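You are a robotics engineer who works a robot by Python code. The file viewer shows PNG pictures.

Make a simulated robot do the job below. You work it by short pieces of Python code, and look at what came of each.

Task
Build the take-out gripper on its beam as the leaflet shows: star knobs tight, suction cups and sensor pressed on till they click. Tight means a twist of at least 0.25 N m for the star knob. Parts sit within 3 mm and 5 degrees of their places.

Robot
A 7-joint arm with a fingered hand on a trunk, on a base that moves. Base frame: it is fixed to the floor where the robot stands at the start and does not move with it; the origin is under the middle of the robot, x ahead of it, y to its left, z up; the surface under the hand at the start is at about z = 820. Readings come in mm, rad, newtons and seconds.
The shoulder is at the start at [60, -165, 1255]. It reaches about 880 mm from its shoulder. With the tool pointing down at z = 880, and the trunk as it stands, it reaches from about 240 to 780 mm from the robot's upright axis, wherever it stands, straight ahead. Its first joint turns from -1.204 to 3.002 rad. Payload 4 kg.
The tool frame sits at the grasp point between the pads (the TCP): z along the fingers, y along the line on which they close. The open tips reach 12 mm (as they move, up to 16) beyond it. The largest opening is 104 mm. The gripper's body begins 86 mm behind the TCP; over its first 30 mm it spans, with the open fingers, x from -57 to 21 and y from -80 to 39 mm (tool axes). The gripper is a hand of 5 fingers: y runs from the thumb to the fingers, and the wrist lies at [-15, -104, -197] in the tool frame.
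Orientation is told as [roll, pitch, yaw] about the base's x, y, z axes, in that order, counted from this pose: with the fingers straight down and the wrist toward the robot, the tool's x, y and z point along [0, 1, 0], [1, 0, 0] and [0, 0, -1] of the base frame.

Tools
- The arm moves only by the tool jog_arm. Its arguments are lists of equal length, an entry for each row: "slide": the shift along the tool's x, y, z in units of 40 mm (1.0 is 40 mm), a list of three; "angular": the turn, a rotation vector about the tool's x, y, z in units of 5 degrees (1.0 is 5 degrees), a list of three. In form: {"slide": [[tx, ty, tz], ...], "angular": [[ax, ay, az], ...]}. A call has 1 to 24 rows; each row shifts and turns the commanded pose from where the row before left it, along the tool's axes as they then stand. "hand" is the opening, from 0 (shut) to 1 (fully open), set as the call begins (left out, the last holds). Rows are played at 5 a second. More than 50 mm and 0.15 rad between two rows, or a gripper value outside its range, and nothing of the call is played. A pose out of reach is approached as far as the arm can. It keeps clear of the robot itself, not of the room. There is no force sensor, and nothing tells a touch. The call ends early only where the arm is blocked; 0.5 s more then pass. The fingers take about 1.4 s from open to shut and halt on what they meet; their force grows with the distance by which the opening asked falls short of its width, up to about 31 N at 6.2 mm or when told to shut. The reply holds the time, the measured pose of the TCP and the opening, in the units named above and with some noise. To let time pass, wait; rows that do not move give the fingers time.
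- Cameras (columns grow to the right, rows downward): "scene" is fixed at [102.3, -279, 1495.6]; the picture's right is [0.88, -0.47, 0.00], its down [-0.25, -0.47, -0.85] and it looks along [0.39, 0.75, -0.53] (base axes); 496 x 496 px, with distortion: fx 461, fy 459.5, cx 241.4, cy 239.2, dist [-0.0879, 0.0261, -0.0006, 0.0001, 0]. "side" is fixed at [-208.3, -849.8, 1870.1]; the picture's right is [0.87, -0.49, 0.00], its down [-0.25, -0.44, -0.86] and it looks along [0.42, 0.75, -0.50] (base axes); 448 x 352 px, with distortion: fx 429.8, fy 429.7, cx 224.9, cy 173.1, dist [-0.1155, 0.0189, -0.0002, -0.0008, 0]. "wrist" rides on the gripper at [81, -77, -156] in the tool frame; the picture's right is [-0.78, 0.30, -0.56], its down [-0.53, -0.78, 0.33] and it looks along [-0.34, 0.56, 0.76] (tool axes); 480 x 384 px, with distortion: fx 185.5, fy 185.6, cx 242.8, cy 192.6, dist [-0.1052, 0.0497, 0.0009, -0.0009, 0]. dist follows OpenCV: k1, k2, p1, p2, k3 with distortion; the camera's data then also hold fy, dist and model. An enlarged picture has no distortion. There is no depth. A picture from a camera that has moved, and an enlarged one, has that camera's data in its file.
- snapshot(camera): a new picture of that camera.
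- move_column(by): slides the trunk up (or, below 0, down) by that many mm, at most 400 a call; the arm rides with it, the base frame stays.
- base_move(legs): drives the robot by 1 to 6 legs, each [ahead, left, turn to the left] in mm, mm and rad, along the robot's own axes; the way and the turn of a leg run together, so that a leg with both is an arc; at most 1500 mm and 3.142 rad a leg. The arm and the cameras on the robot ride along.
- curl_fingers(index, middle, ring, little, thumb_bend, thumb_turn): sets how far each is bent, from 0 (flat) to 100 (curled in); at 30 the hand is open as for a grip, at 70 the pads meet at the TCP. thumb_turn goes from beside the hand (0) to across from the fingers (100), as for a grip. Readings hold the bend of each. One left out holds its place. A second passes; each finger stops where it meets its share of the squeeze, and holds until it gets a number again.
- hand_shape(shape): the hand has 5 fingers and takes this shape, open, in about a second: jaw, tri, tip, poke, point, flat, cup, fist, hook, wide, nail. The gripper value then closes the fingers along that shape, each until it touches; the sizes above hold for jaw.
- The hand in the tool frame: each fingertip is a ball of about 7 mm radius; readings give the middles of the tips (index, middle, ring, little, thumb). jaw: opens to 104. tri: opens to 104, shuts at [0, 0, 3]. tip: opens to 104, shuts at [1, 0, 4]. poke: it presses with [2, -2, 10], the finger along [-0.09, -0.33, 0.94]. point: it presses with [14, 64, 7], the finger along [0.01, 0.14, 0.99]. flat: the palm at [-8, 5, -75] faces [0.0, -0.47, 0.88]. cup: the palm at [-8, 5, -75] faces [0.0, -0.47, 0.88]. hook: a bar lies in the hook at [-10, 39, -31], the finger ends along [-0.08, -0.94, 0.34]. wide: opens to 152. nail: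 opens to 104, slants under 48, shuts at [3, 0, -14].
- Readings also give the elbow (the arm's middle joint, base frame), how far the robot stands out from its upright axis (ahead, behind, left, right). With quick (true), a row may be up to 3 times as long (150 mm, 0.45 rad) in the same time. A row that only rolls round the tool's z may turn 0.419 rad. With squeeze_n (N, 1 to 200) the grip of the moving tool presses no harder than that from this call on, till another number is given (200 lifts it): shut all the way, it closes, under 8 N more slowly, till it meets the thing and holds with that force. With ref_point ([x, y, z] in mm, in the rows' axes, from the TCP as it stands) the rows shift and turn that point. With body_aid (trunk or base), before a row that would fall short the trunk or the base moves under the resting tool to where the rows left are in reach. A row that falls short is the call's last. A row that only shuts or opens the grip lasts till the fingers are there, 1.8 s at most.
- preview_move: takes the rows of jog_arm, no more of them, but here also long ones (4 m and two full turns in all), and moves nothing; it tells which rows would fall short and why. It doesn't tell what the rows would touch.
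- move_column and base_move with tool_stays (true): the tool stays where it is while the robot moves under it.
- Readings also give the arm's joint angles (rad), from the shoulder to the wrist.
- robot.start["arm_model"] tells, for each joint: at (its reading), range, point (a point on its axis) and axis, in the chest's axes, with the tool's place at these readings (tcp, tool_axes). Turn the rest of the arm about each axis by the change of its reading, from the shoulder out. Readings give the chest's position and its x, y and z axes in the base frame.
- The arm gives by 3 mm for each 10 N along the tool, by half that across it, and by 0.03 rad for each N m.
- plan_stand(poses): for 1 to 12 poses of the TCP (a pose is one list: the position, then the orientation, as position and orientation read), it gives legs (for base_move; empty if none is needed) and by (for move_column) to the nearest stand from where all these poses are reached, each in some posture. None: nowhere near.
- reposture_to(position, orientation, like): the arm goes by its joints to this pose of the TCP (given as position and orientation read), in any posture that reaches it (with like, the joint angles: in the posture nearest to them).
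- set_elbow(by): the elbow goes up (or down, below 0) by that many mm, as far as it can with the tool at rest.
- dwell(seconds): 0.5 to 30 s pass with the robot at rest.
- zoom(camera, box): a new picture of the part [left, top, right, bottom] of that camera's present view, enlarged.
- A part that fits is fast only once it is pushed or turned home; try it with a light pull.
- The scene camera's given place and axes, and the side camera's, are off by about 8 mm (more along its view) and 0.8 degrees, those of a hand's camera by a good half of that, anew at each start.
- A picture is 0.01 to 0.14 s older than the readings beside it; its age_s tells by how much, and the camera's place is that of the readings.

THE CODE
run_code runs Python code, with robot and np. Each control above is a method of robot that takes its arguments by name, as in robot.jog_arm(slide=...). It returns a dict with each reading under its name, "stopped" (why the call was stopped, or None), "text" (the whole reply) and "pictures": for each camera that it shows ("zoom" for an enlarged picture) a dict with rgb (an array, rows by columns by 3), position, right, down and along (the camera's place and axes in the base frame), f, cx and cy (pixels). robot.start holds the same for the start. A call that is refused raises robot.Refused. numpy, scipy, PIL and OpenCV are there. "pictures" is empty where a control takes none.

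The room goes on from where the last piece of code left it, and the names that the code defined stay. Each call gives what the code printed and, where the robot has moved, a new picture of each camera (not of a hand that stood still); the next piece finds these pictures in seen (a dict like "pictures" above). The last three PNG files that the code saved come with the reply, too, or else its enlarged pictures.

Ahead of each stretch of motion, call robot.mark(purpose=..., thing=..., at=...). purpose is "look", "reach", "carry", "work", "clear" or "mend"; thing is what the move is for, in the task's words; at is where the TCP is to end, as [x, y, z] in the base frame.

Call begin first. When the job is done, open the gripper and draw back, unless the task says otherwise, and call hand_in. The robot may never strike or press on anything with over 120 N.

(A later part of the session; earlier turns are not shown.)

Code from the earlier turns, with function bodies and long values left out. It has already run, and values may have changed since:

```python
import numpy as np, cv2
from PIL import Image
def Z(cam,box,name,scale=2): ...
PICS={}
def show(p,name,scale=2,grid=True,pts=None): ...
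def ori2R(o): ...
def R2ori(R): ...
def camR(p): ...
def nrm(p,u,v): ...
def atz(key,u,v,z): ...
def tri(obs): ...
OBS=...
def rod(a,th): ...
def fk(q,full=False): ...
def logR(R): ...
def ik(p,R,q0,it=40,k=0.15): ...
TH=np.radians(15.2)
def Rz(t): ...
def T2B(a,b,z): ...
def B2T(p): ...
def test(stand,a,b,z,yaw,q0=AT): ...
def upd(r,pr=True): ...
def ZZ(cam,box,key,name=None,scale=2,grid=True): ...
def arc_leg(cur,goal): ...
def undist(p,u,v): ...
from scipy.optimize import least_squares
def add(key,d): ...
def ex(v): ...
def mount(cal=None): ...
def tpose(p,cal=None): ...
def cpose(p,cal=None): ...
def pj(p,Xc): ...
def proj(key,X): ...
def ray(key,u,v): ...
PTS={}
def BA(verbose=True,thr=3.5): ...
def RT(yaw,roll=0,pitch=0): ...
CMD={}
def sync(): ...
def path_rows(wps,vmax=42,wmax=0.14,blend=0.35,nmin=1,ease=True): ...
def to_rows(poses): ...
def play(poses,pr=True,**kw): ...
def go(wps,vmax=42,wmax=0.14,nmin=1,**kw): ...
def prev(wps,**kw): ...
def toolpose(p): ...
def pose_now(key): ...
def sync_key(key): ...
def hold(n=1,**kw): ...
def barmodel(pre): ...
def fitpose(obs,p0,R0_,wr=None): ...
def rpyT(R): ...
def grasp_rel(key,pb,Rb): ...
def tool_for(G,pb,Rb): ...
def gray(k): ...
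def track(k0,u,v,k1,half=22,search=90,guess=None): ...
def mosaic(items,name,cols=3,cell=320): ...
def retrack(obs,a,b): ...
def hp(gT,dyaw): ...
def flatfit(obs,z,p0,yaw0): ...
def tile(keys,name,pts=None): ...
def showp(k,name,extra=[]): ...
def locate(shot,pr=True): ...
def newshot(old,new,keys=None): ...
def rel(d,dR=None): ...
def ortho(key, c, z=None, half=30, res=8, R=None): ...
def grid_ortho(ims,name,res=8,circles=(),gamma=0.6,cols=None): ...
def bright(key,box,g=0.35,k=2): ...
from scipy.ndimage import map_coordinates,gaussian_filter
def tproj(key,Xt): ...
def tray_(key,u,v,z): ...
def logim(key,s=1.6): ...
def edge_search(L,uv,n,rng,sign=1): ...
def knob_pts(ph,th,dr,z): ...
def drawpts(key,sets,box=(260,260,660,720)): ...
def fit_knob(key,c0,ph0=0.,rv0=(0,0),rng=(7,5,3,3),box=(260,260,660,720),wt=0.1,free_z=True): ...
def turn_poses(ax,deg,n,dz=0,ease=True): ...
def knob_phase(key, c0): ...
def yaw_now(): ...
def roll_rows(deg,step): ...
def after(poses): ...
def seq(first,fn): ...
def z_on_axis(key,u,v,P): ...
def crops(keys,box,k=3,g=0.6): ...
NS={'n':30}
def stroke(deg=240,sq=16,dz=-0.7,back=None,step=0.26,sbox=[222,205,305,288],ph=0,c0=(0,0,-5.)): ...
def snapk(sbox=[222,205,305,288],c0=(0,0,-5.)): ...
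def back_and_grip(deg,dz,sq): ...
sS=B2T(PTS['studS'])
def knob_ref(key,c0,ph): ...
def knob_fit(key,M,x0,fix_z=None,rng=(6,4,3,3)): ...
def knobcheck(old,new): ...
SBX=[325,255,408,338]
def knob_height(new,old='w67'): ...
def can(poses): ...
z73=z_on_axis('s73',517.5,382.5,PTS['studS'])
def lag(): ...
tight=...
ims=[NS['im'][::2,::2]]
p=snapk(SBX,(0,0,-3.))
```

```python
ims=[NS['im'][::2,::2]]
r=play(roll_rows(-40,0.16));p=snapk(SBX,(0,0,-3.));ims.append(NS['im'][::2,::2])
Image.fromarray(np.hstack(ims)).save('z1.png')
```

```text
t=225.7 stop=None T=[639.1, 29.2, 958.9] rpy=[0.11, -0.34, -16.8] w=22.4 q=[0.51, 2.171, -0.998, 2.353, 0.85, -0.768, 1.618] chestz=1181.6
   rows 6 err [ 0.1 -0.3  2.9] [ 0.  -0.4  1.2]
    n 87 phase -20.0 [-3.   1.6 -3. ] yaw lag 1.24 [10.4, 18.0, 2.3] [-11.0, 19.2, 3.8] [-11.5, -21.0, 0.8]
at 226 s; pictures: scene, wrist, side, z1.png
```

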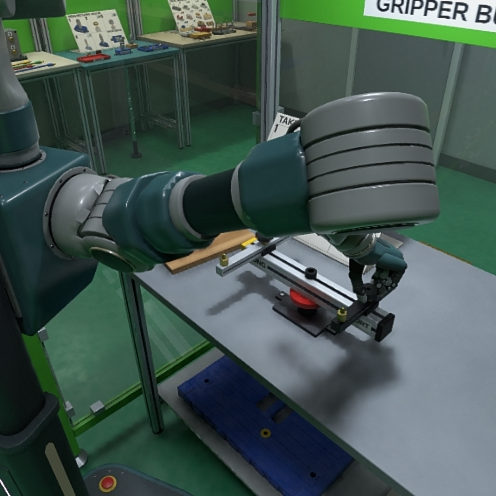

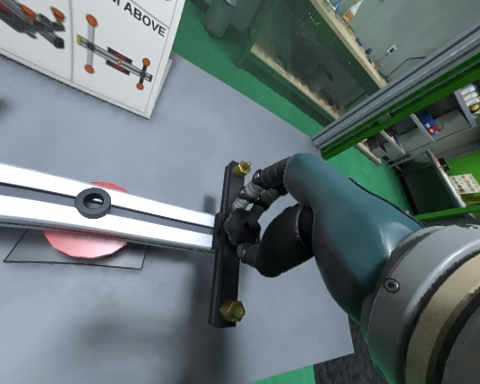

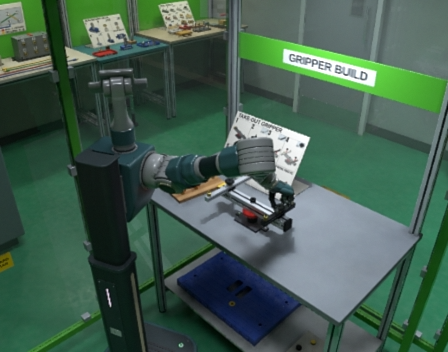

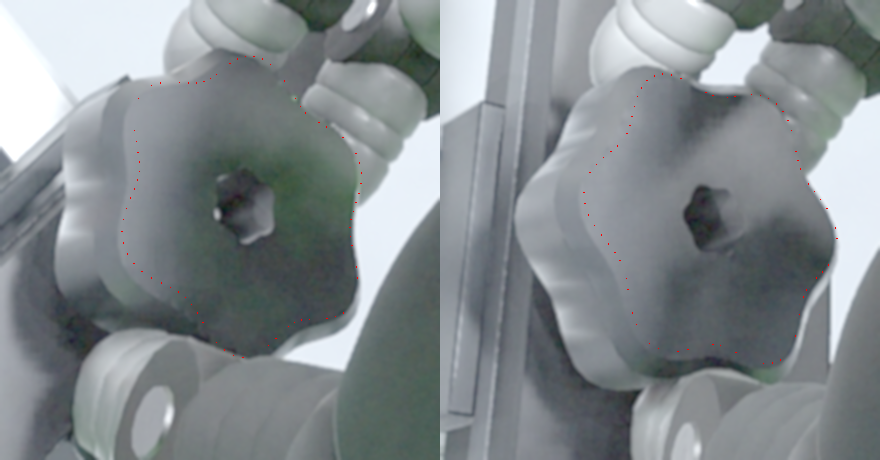

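```python
robot.mark(purpose='clear',thing='star knob',at=T2B(sS[0],sS[1],1000).tolist())
r=hold(1,hand=0.55);snapk(SBX,(0,0,-3.));print(r['fingertips'])
n=NS['n']
for k,b in {'n':[185,140,285,220],'f':[185,265,285,345],'s':[45,160,145,240]}.items(): ZZ('wrist',b,f'w{n}_{k}')
se=B2T(PTS['sens']);print(se)
sync_key(f'w{n}_h')
wps=[(T2B(641,34,1000),RT(-17),24),(T2B(690,290,1010),RT(-10)),(T2B(738,480,960),RT(-5)),(T2B(se[0],se[1],905),RT(-5),26)]
assert can(path_rows(wps))
robot.mark(purpose='reach',thing='sensor',at=T2B(se[0],se[1],859.5).tolist())
r=go(wps[:1]+[(T2B(655,110,1005),RT(-15))]+wps[1:],hand=0.5);print(r['fingertips'],B2T(r['elbow']))
ZZ('wrist',[100,130,340,322],'w90_a');showp('w90_a','z1.png')
ZZ('scene',[335,262,418,345],'s90');showp('s90','z2.png')
```

```text
t=227.4 stop=None T=[639.4, 28.4, 958.0] rpy=[0.06, -0.11, -18.47] w=56.9 q=[0.504, 2.168, -0.984, 2.353, 0.869, -0.794, 1.632] chestz=1182.3
   rows 1 err [ 0.4 -1.1  2. ] [ 0.  -0.1 -0.5]
    n 88 phase -24.0 [-1.1  1.9 -3. ] yaw lag -0.49 [9.0, 34.9, 3.4] [-9.3, 36.2, 3.7] [-0.2, -37.2, 3.5]
[[9.0, 34.9, 3.4], [-9.3, 36.2, 3.7], [-24.9, -5.9, -56.3], [-37.2, -8.2, -63.6], [-0.2, -37.2, 3.5]]
[743.8 506.3 878.2]
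t=233.0 stop=None T=[741.1, 505.9, 905.0] rpy=[0.17, 0.29, -4.94] w=49.7 q=[1.391, 0.494, -1.553, 1.62, 0.766, -1.569, 1.669] chestz=1180.0
   rows 17 err [-2.8 -0.4  0. ] [0.2 0.3 0.1]
[[8.2, 32.8, 4.6], [-9.6, 33.6, 3.6], [-24.6, -7.2, -54.6], [-36.5, -8.0, -61.2], [0.3, -34.2, 3.0]] [ 609.5  180.7 1124.8]
at 233 s; pictures: scene, wrist, side, z1.png, z2.png
```

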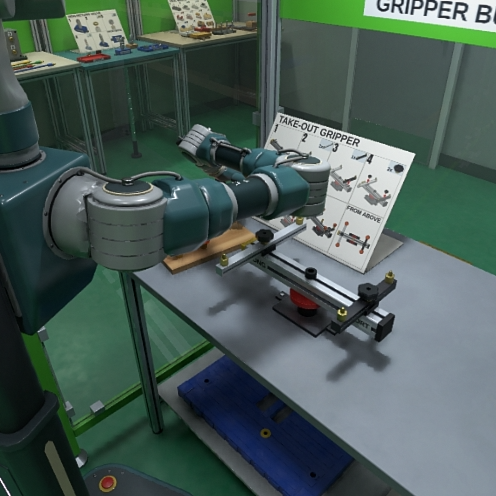

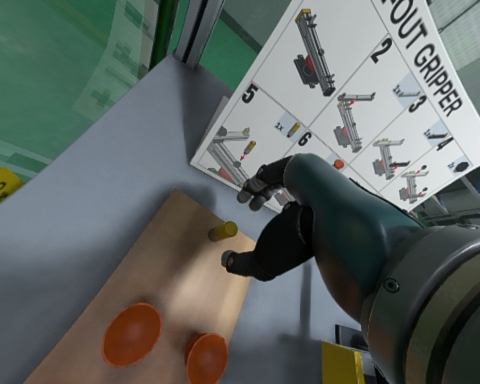

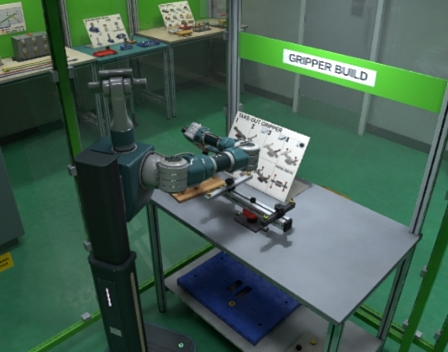

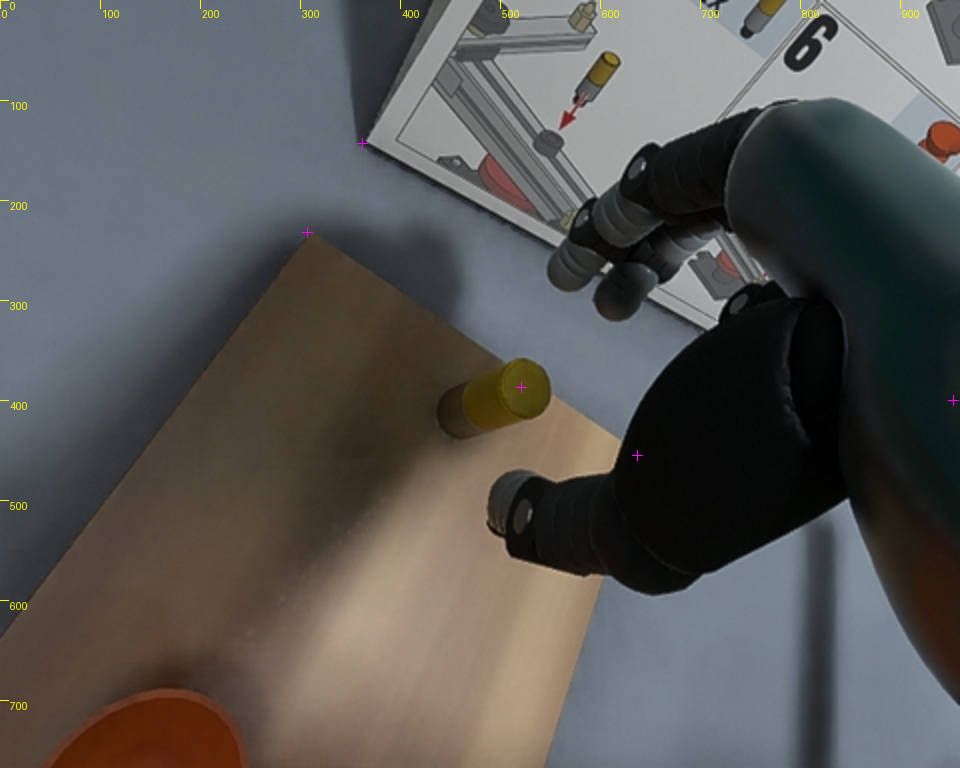

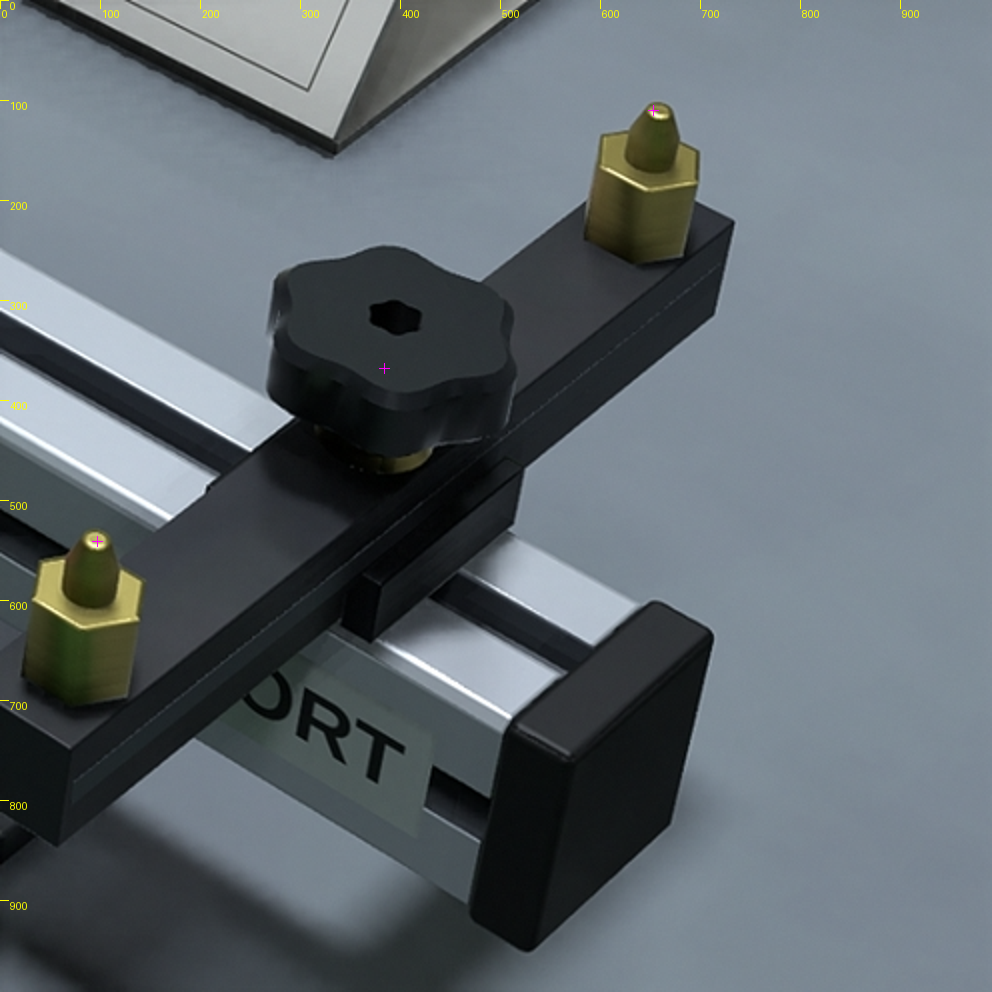

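```python
print('knob S top',z_on_axis('s90',395,318,PTS['studS']))
add('w90_a',{'sens':(526,388),'trayC1':(310,232),'leafBL':(365,143)});locate(PICS['w90_a']['shot']);print(pose_now('w90_a'))
sync_key('w90_a')
r=go([(T2B(se[0]-1.0,se[1],885),RT(-5),14),(T2B(se[0]-1.0,se[1],859.5),RT(-5),14)])
BOX={'h':[185,175,285,255]}
ZZ('wrist',BOX['h'],'w91_h');showp('w91_h','z1.png',[PTS['sens']-[0,0,44.8]])
print(B2T(r['elbow']))
```

```text
knob S top (np.float64(961.7700549807073), np.float64(0.1215834249004169))
shot 99 [-0.4  0.6 -0.6 -0.   0.1  0. ] res {'sens': [-1.5, -0.3], 'trayC1': [0.4, 0.4], 'leafBL': [-0.2, 0.1]}
(array([741.3, 506.7, 903.8]), array([ 0.1,  0.2, -5. ]))
t=234.3 stop=None T=[744.0, 505.8, 859.8] rpy=[-0.17, -0.17, -4.89] w=49.7 q=[1.318, 0.476, -1.58, 1.569, 0.693, -1.51, 1.688] chestz=1180.0
   rows 5 err [ 1.2 -0.5  0.3] [-0.2 -0.2  0.1]
[ 606.9  185.7 1106.2]
at 234 s; pictures: scene, wrist, side, z1.png
```

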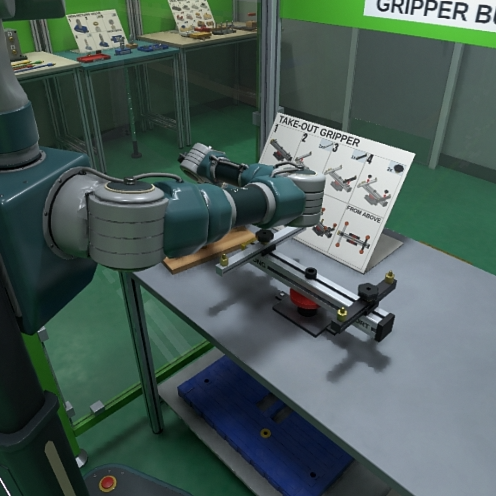

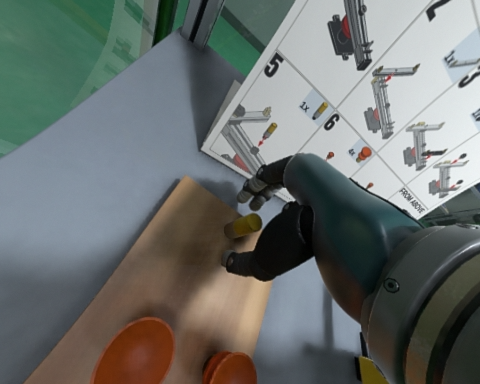

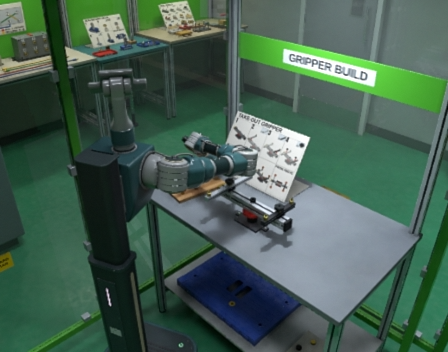

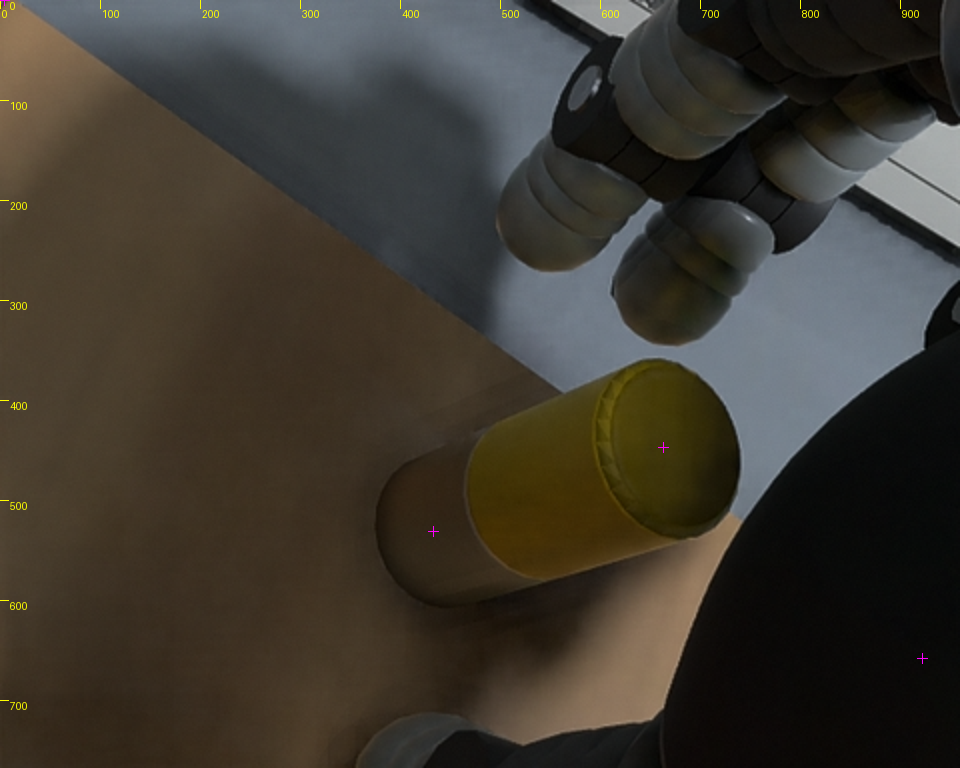

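```python
r=hold(2,hand=0,squeeze_n=15);print(r['fingertips'])
ZZ('wrist',BOX['h'],'w92_h')
so=B2T(PTS['sock']);print(so)
robot.mark(purpose='carry',thing='sensor',at=T2B(so[0],so[1],958).tolist())
a0=B2T(CMD['p'])
r=go([(T2B(a0[0],a0[1],890),RT(-5),12),(T2B(735,470,960),RT(-5),34),(T2B(690,320,1018),RT(-5)),(T2B(643,175,1003),RT(-5),36),(T2B(so[0]-1,so[1],984),RT(-5),16)])
print(r['fingertips'],B2T(r['elbow']))
ZZ('wrist',BOX['h'],'w93_h');showp('w93_h','z1.png')
show(PICS['w92_h'],'z2.png')
ZZ('scene',[270,215,353,298],'s93');showp('s93','z3.png')
```

```text
t=236.4 stop=None T=[743.9, 506.1, 859.9] rpy=[-0.17, -0.11, -4.89] w=7.4 q=[1.319, 0.476, -1.58, 1.569, 0.695, -1.51, 1.688] chestz=1180.0
   rows 2 err [ 1.1 -0.3  0.4] [-0.2 -0.1  0.1]
[[9.1, 7.5, 4.1], [-9.0, 10.7, 4.2], [-25.1, -7.2, -58.3], [-36.1, -8.4, -63.9], [-0.5, -14.6, 3.0]]
[638.4 158.8 931.9]
t=240.0 stop=None T=[638.9, 157.9, 985.7] rpy=[-0.17, -0.17, -4.89] w=5.6 q=[1.363, 1.702, -1.365, 2.463, 0.953, -1.386, 1.347] chestz=1181.9
   rows 16 err [ 1.5 -0.9  1.7] [-0.2 -0.2  0.1]
[[9.7, 5.1, 3.2], [-9.0, 10.7, 4.2], [-25.0, -3.7, -65.2], [-37.3, -5.3, -70.2], [0.2, -14.4, 3.3]] [ 397.1 -133.4 1188. ]
at 240 s; pictures: scene, wrist, side, z1.png, z2.png, z3.png
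```

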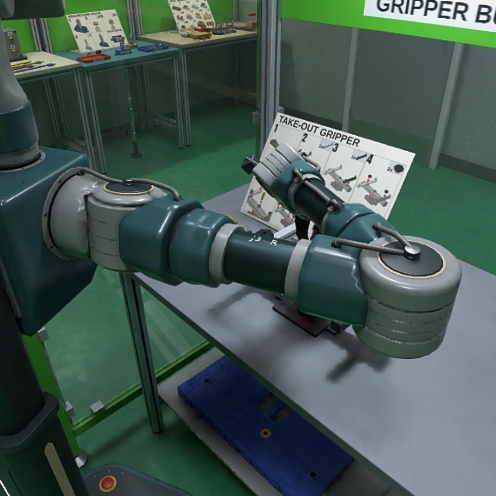

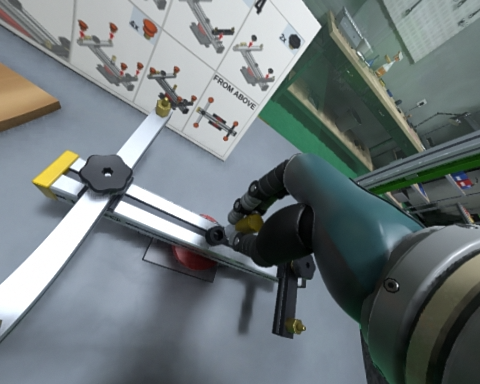

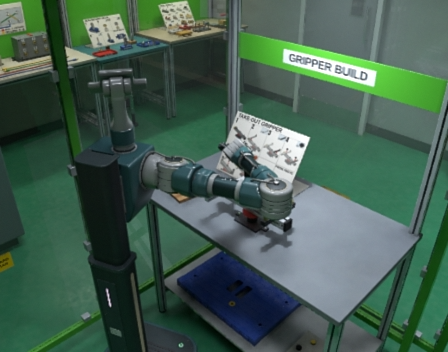

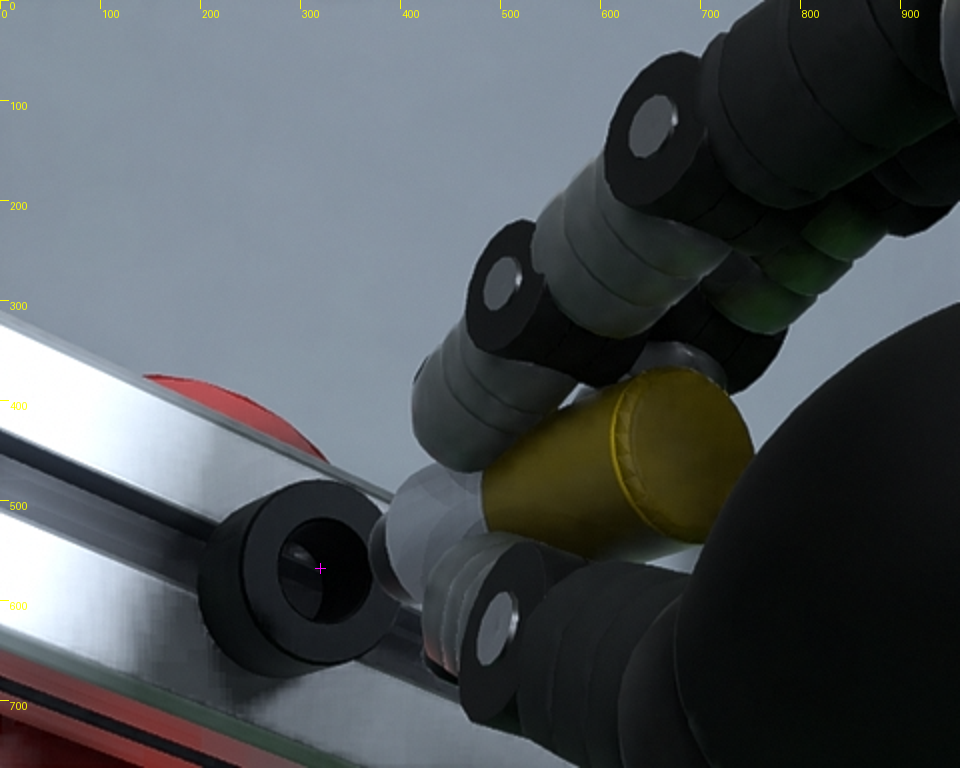

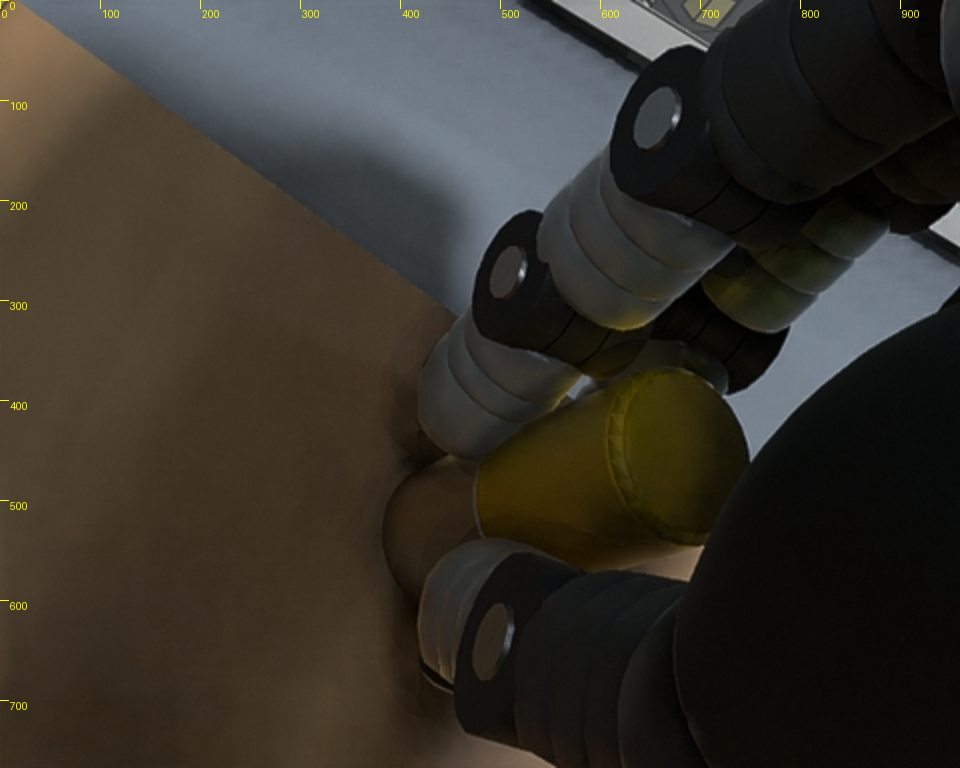

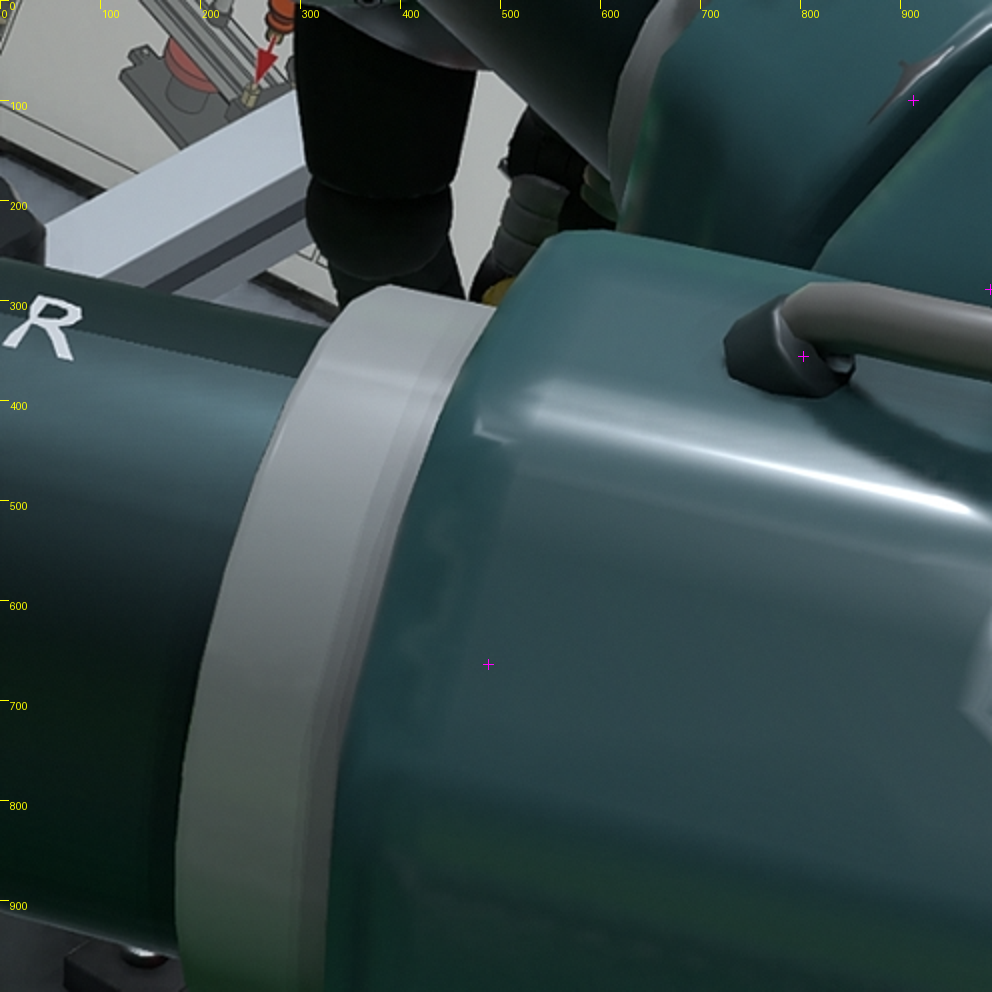

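```python
def circ(r,z,th): return np.stack([r*np.cos(th),r*np.sin(th),0*th+z],1)
def colgrad(key,s=1.2):
    im=np.log(gray(key).astype(np.float32)+8);return [gaussian_filter(im[...,c],s) for c in range(3)]
def edge_c(Ls,uv,n,rng):
    t=np.arange(-rng,rng+.01,0.5);P=uv[:,None,:]+t[None,:,None]*n[:,None,:]
    g=np.sqrt(sum((np.gradient(map_coordinates(L,[P[...,1],P[...,0]],order=1,mode='nearest'),axis=1)*2)**2 for L in Ls)/3);j=g.argmax(1);return t[j],g[np.arange(len(j)),j]
def fit_rev(key,circles,x0,zw=2.,tw=0.,rng=(9,6,4,3,3),gmin=0.02,mask=None,box=(300,280,800,680),pr=True):
    # body of revolution in tool axes; circles=(r,z,side): side 'all','near' (lower edge facing camera) or 'far'
    Ls=colgrad(key);x=np.array(x0,float);th=np.radians(np.arange(0,360,3.))
    f=lambda x,r,z:tproj(key,x[:3]+circ(r,z,th)@ex(np.r_[x[3:5],0]).T)
    for rg in rng:
        D=[];ax=tproj(key,x[:3]+[0,0,10])-tproj(key,x[:3]);ax/=np.linalg.norm(ax)
        for r_,z,side in circles:
            uv=f(x,r_,z);tg=np.roll(uv,-1,0)-np.roll(uv,1,0);n=np.stack([tg[:,1],-tg[:,0]],1);n/=np.linalg.norm(n,axis=1)[:,None];n*=np.sign(np.sum(n*(uv-uv.mean(0)),1).mean())
            t,g=edge_c(Ls,uv,n,rg);ok=(g>gmin)&(np.abs(t)<rg)
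            if side=='near':ok&=n@ax>0.05
            if side=='far':ok&=n@ax<0
            if mask is not None: ok&=mask(uv,r_,z)
            D.append((r_,z,ok,uv+t[:,None]*n,n))
        s=least_squares(lambda x:np.concatenate([np.sum((f(x,r_,z)-q)*n,1)[ok] for r_,z,ok,q,n in D]+[[(x[2]-x0[2])*zw],(x[3:5]-x0[3:5])*tw]),x,loss='cauchy',f_scale=0.8,x_scale=[1,1,1,.03,.03]);x=s.x
    if pr: print(key,'origin',x[:3],'tilt',np.degrees(x[3:5]),'med',round(float(np.median(np.abs(s.fun))),2),[int(d[2].sum()) for d in D])
    im=(255*(gray(key)[box[1]:box[3],box[0]:box[2]]/255.)**0.55).astype(np.uint8);im=cv2.resize(im,None,fx=2,fy=2,interpolation=cv2.INTER_CUBIC)
    for r_,z,ok,q,n in D:
        for u,v in f(x,r_,z)[ok]: cv2.circle(im,(int(round((u-box[0])*2+.5)),int(round((v-box[1])*2+.5))),1,(255,0,255),-1)
    return x,im
SENS=[(9,1.0,'all'),(9,27.5,'near'),(9,44.8,'near')]
ims=[];SF={}
for k,(u,v) in (('w91_h',(668,448.5)),('w93_h',(683,455))):
    c=tray_(k,u,v,-17.7)-[0,0,1]
    mk=None if k=='w91_h' else (lambda uv,r_,z:(uv[:,1]<(530 if 10<z<40 else 592))&~((uv[:,0]>720)&(uv[:,1]>470)))
    SF[k],im=fit_rev(k,SENS,np.r_[c,0,0],mask=mk,zw=4,box=(340,330,780,650));ims.append(im)
    x=SF[k];print('   shoulder',x[:3]+ex(np.r_[x[3:5],0])@[0,0,44.8],'plug',x[:3]+ex(np.r_[x[3:5],0])@[0,0,57])
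Image.fromarray(np.hstack(ims)).save('z1.png')
ZZ('wrist',[60,70,260,230],'w93_a');showp('w93_a','z2.png')
```

```text
w91_h origin [ -1.9   1.  -18.6] tilt [0.5 0.6] med 0.45 [118, 13, 56]
   shoulder [-1.5  0.6 26.2] plug [-1.3  0.5 38.4]
w93_h origin [ -3.9   1.4 -18.8] tilt [1.8 1.2] med 0.46 [91, 9, 36]
   shoulder [-2.9  0.  26. ] plug [-2.7 -0.3 38.2]
at 240 s; pictures: z1.png, z2.png
```

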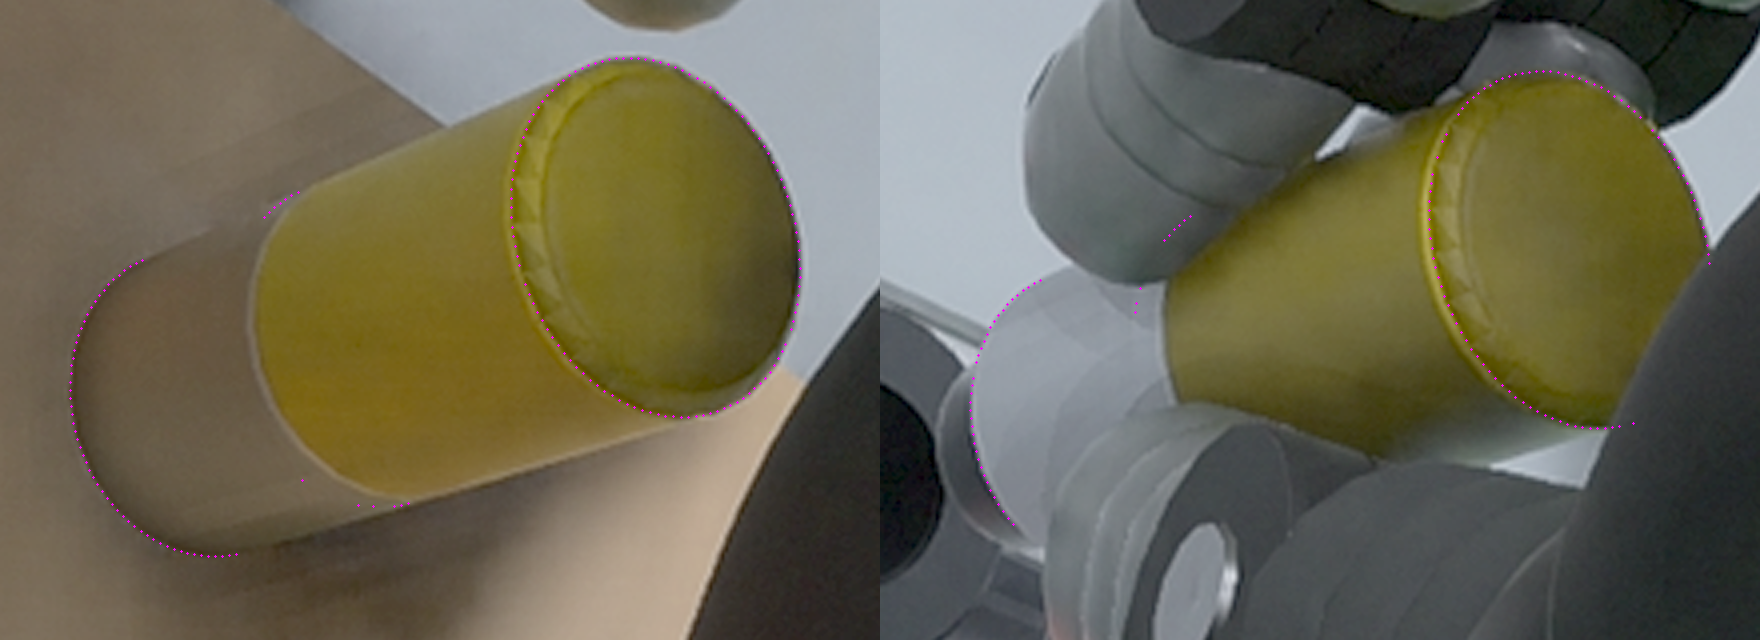

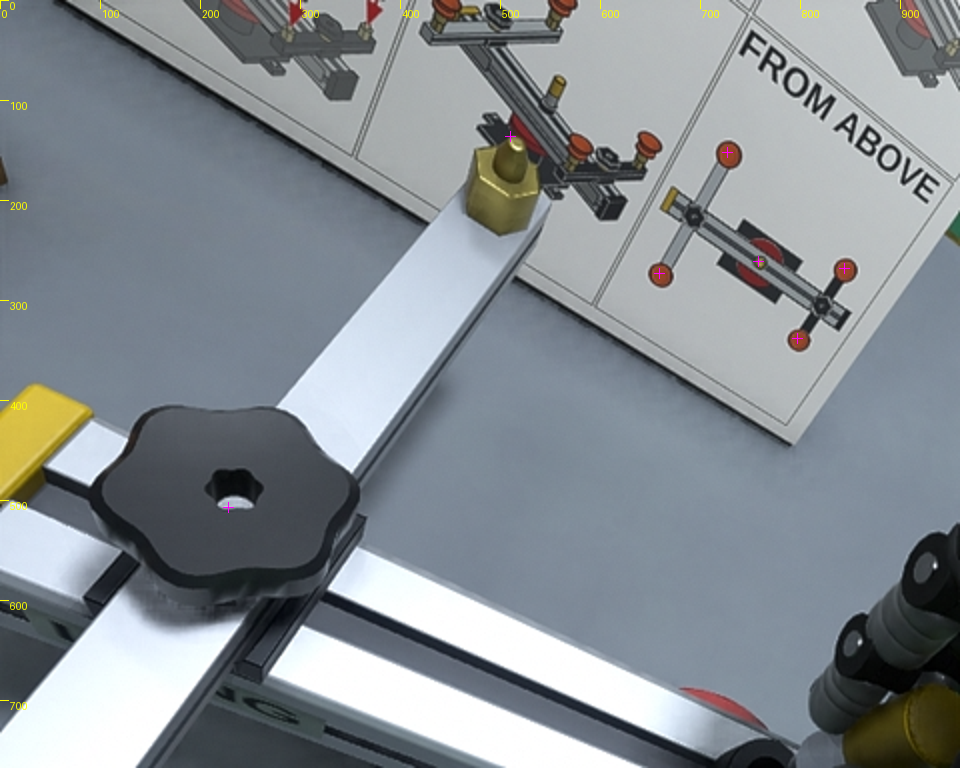

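```python
PTS['kL']=np.r_[PTS['studL'][:2],961.6];PTS['kS']=np.r_[PTS['studS'][:2],961.7]
add('s60',{'kL':(507,335),'nL_far':(931,107),'nL_near':(26,587)});add('s90',{'kS':(395,318),'nS_far':(658,111),'nS_near':(95,540)})
for a_,b_ in (('nL_far','nipL_far'),('nL_near','nipL_near'),('nS_far','nipS_far'),('nS_near','nipS_near')): PTS[a_]=PTS[b_].copy()
GONE=('lb','sb','knob','nip','stud','sens')
add('w93_h',{'sock':(324,570)});add('w93_a',{'lf1':(729,155),'lf2':(661,275),'lf3':(846,270),'lf4':(799,340),'lf5':(760,262),'kL':(234,488)})
locate(PICS['w93_h']['shot']);add('w93_a',{'nL_far':(516,145)})
P,R=tpose(PICS['w93_h']);x=SF['w93_h'];plug=P+R@(x[:3]+ex(np.r_[x[3:5],0])@[0,0,57])
sk=atz('w93_h',324,570,PTS['sock'][2]);print('plug',B2T(plug),'sock',B2T(sk),B2T(PTS['sock']),pose_now('w93_h'))
d=B2T(sk-plug);print(d)
r=go([rel([d[0],d[1],-7])+(6,),rel([d[0],d[1],-12])+(5,)]);print(r['fingertips'])
BOX={'h':[185,175,285,255],'a':[60,70,260,230]}
mk=lambda uv,r_,z:(uv[:,1]<(530 if 10<z<40 else 592))&~((uv[:,0]>720)&(uv[:,1]>470))
SENS=[(9,1.0,'all'),(9,44.8,'near')]
def senscheck(old,new):
    newshot(old,new);P,R=tpose(PICS[new+'_h']);x,im=fit_rev(new+'_h',SENS,SF[old+'_h'],mask=mk,zw=2,box=(260,330,780,680));SF[new+'_h']=x
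    A=lambda z:B2T(P+R@(x[:3]+ex(np.r_[x[3:5],0])@[0,0,z]))
    print(pose_now(new+'_h'),'top',A(0),'shoulder',A(44.8),'plug',A(57),'sock',B2T(PTS['sock']));Image.fromarray(im).save('z1.png');return A
OBS['nL_far']=[o for o in OBS['nL_far'] if o[0]!='w93_a'];OBS['sock']=[o for o in OBS['sock'] if o[0]!='w93_h']
A=senscheck('w93','w94');showp('w94_h','z2.png')
```

```text
shot 102 [-0.4  0.8  0.5  0.2  0.5  0. ] res {'sock': [0.4, 0.3], 'lf1': [0.1, -0.5], 'lf2': [-0.1, -0.2], 'lf3': [-0.6, 0.1], 'lf4': [0.1, 0.2], 'lf5': [-0.0, 0.8], 'kL': [-0.7, -0.9]}
plug [638.  156.3 947.5] sock [638.4 158.9 931.9] [638.4 158.8 931.9] (array([638.5, 159.1, 985.6]), array([-0.2, -0.2, -4.9]))
[  0.4   2.5 -15.6]
t=241.3 stop=None T=[640.5, 163.1, 974.1] rpy=[-0.17, -0.11, -4.89] w=5.6 q=[1.335, 1.684, -1.389, 2.463, 0.906, -1.37, 1.382] chestz=1181.9
   rows 4 err [2.7 1.8 2.1] [-0.2 -0.1  0.1]
[[9.7, 5.1, 3.2], [-9.0, 10.7, 4.2], [-25.0, -3.7, -65.2], [-37.3, -5.3, -70.2], [0.2, -14.4, 3.3]]
shot 103 [-0.6  0.4 -0.2 -0.1  0.5  0.1] res {'lf1': [0.7, -0.8], 'lf2': [-0.4, 0.3], 'lf3': [-0.2, -0.4], 'lf4': [-0.4, 0.7], 'lf5': [-0.2, 1.0], 'kL': [-0.3, -0.1]}
w94_h origin [ -3.9   1.3 -18.8] tilt [1.7 1.3] med 0.46 [84, 36]
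(array([639.2, 163.5, 973.1]), array([-0.2, -0.1, -4.9])) top [640.1 159.6 991.9] shoulder [639.  160.6 947.2] plug [638.7 160.8 935. ] sock [638.4 158.8 931.9]
at 241 s; pictures: scene, wrist, side, z1.png, z2.png
```

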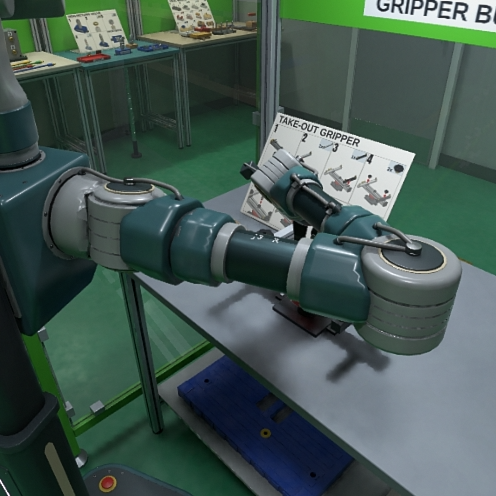

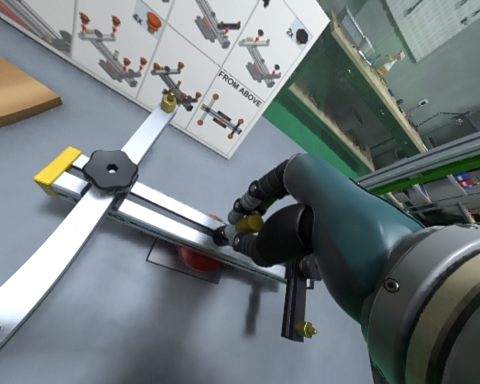

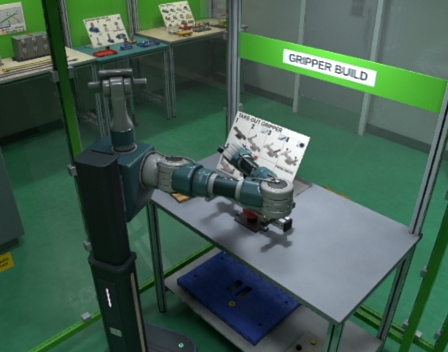

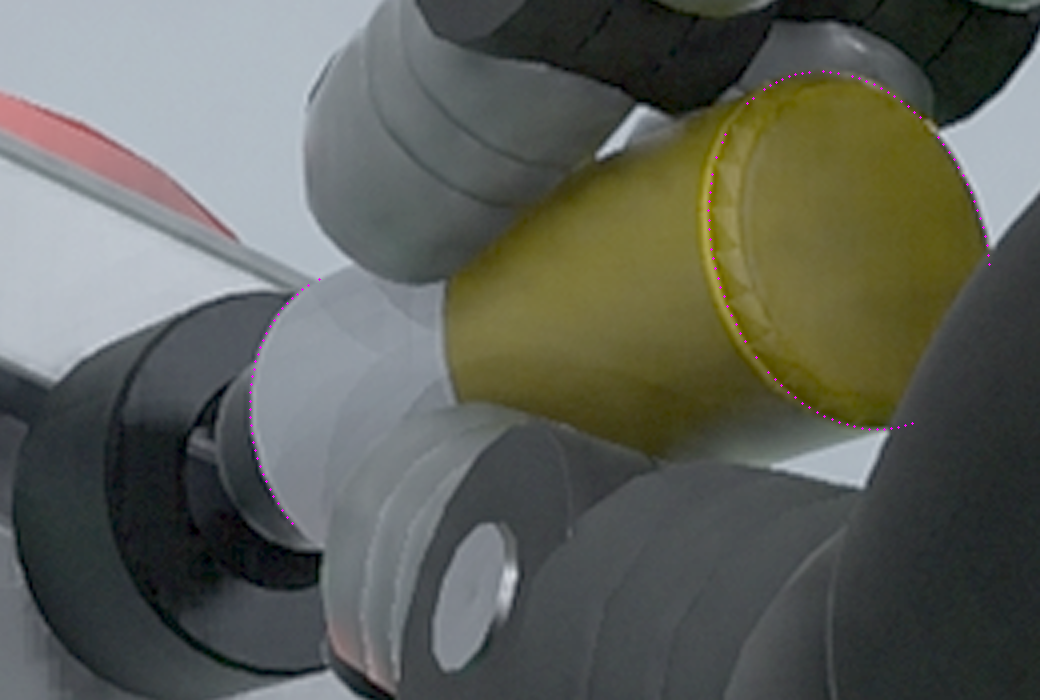

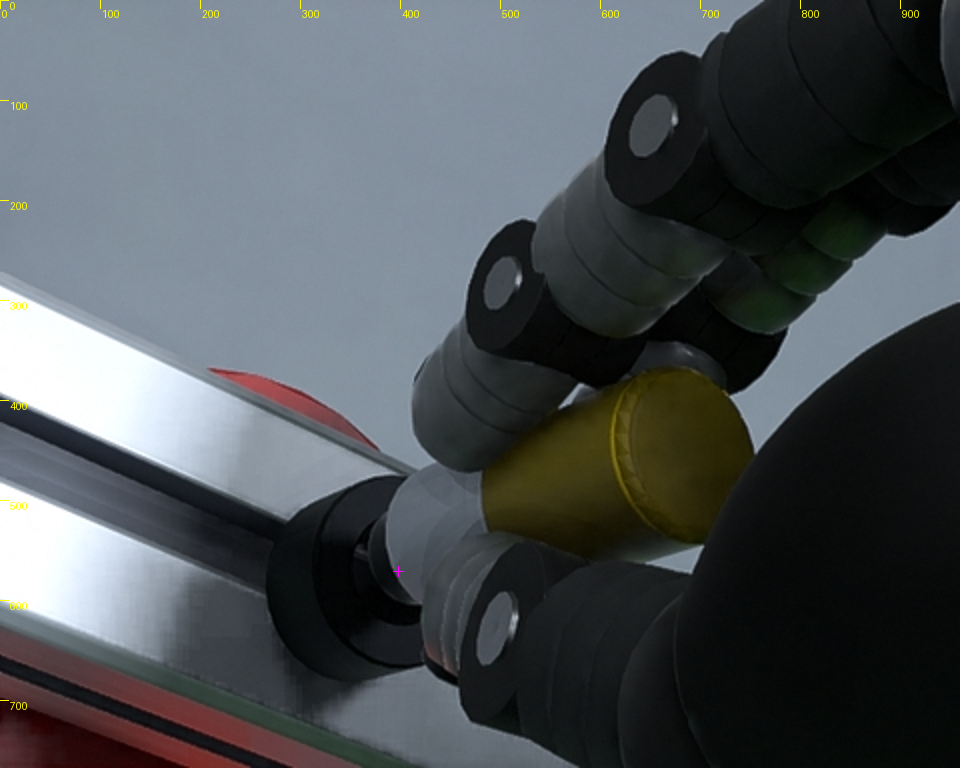

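```python
r=go([rel([-0.2,-1.5,-2])+(3,)]);print(r['fingertips'])
A=senscheck('w94','w95')
```

```text
t=242.0 stop=None T=[639.6, 160.2, 972.0] rpy=[-0.17, -0.11, -4.89] w=5.6 q=[1.332, 1.689, -1.393, 2.464, 0.901, -1.363, 1.384] chestz=1181.9
   rows 2 err [2.  0.4 2. ] [-0.2 -0.1  0.1]
[[9.7, 5.1, 3.2], [-9.0, 10.7, 4.2], [-25.0, -3.7, -65.2], [-37.3, -5.3, -70.2], [0.2, -14.4, 3.3]]
shot 104 [-0.6  1.1 -0.2  0.   0.7  0.4] res {'lf1': [0.1, -0.7], 'lf2': [-0.2, 0.3], 'lf3': [-0.1, -0.3], 'lf4': [-0.5, 0.3], 'lf5': [-0.5, 1.0], 'kL': [-0.3, -0.3]}
w95_h origin [ -3.8   1.4 -18.8] tilt [1.7 1.3] med 0.45 [80, 36]
(array([638.5, 161.9, 971.8]), array([-0.2, -0.1, -4.9])) top [639.5 158.  990.7] shoulder [638.3 158.9 945.9] plug [637.9 159.2 933.7] sock [638.4 158.8 931.9]
at 242 s; pictures: scene, wrist, side, z1.png
```

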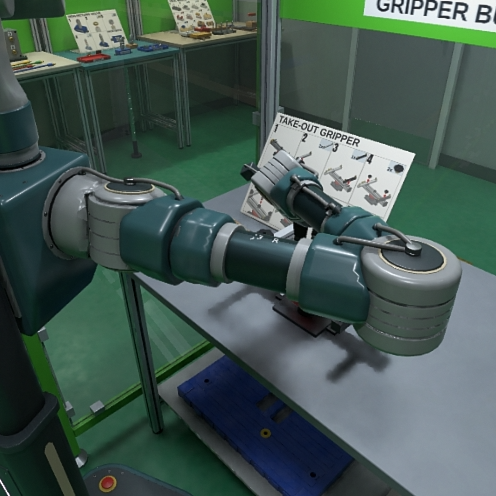

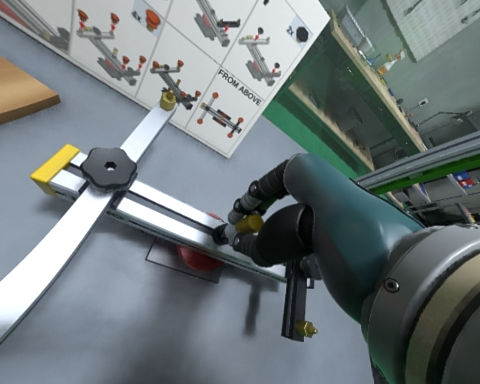

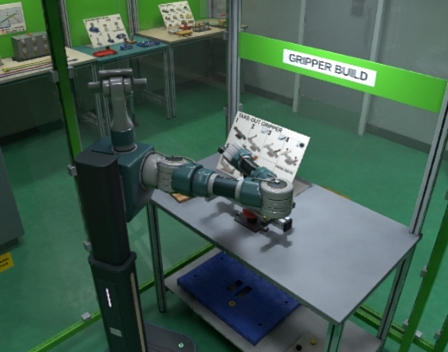

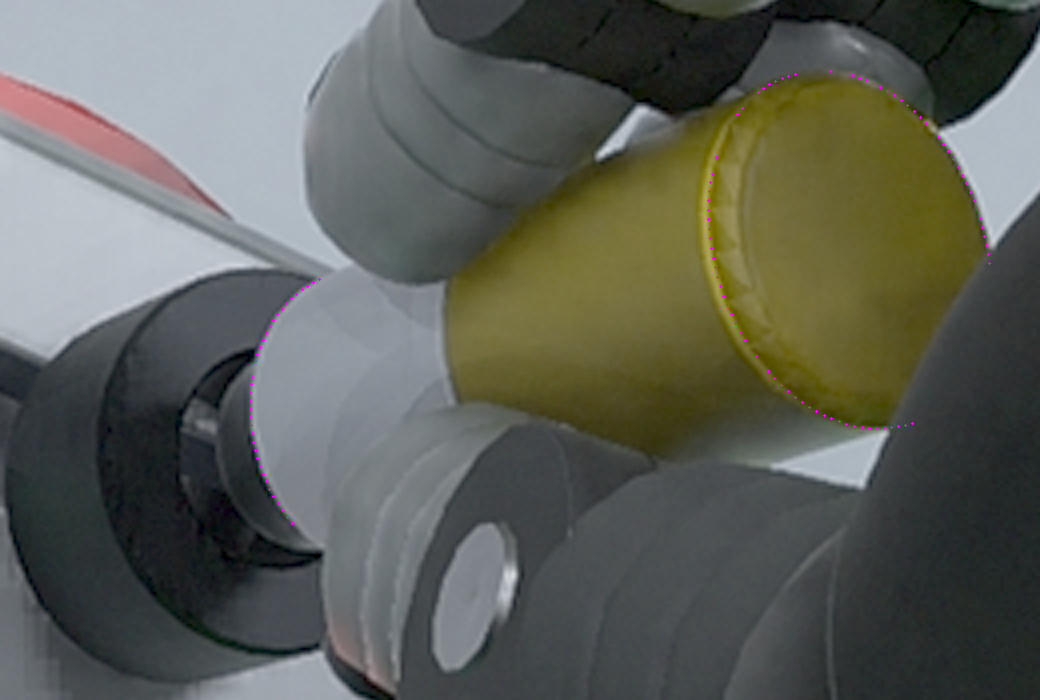

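```python
robot.mark(purpose='work',thing='sensor',at=T2B(so[0],so[1]+3,957).tolist())
r=go([rel([0,0,-13])+(3.5,)]);print(r['fingertips'])
A=senscheck('w95','w96')
```

```text
t=243.5 stop=None T=[638.5, 159.7, 960.4] rpy=[-0.17, -0.17, -4.89] w=5.6 q=[1.302, 1.688, -1.421, 2.459, 0.855, -1.333, 1.405] chestz=1181.9
   rows 5 err [ 0.9 -0.2  3.4] [-0.2 -0.2  0.1]
[[9.7, 5.1, 3.2], [-9.0, 10.7, 4.2], [-25.0, -3.7, -65.2], [-37.3, -5.3, -70.2], [0.2, -14.4, 3.3]]
shot 105 [-0.4  1.5 -0.4 -0.2  1.8 -0.1] res {'lf1': [0.2, -0.5], 'lf2': [0.0, 0.7], 'lf3': [0.3, -0.7], 'lf4': [-1.0, 1.6], 'lf5': [-1.4, 1.1], 'kL': [-0.2, -1.0]}
w96_h origin [ -3.7   1.2 -19.1] tilt [1.6 1.3] med 0.44 [84, 37]
(array([639.2, 161.6, 959.1]), array([-0.2, -0.1, -4.9])) top [640.1 157.8 978.3] shoulder [639.  158.8 933.5] plug [638.7 159.1 921.3] sock [638.4 158.8 931.9]
at 243 s; pictures: scene, wrist, side, z1.png
```

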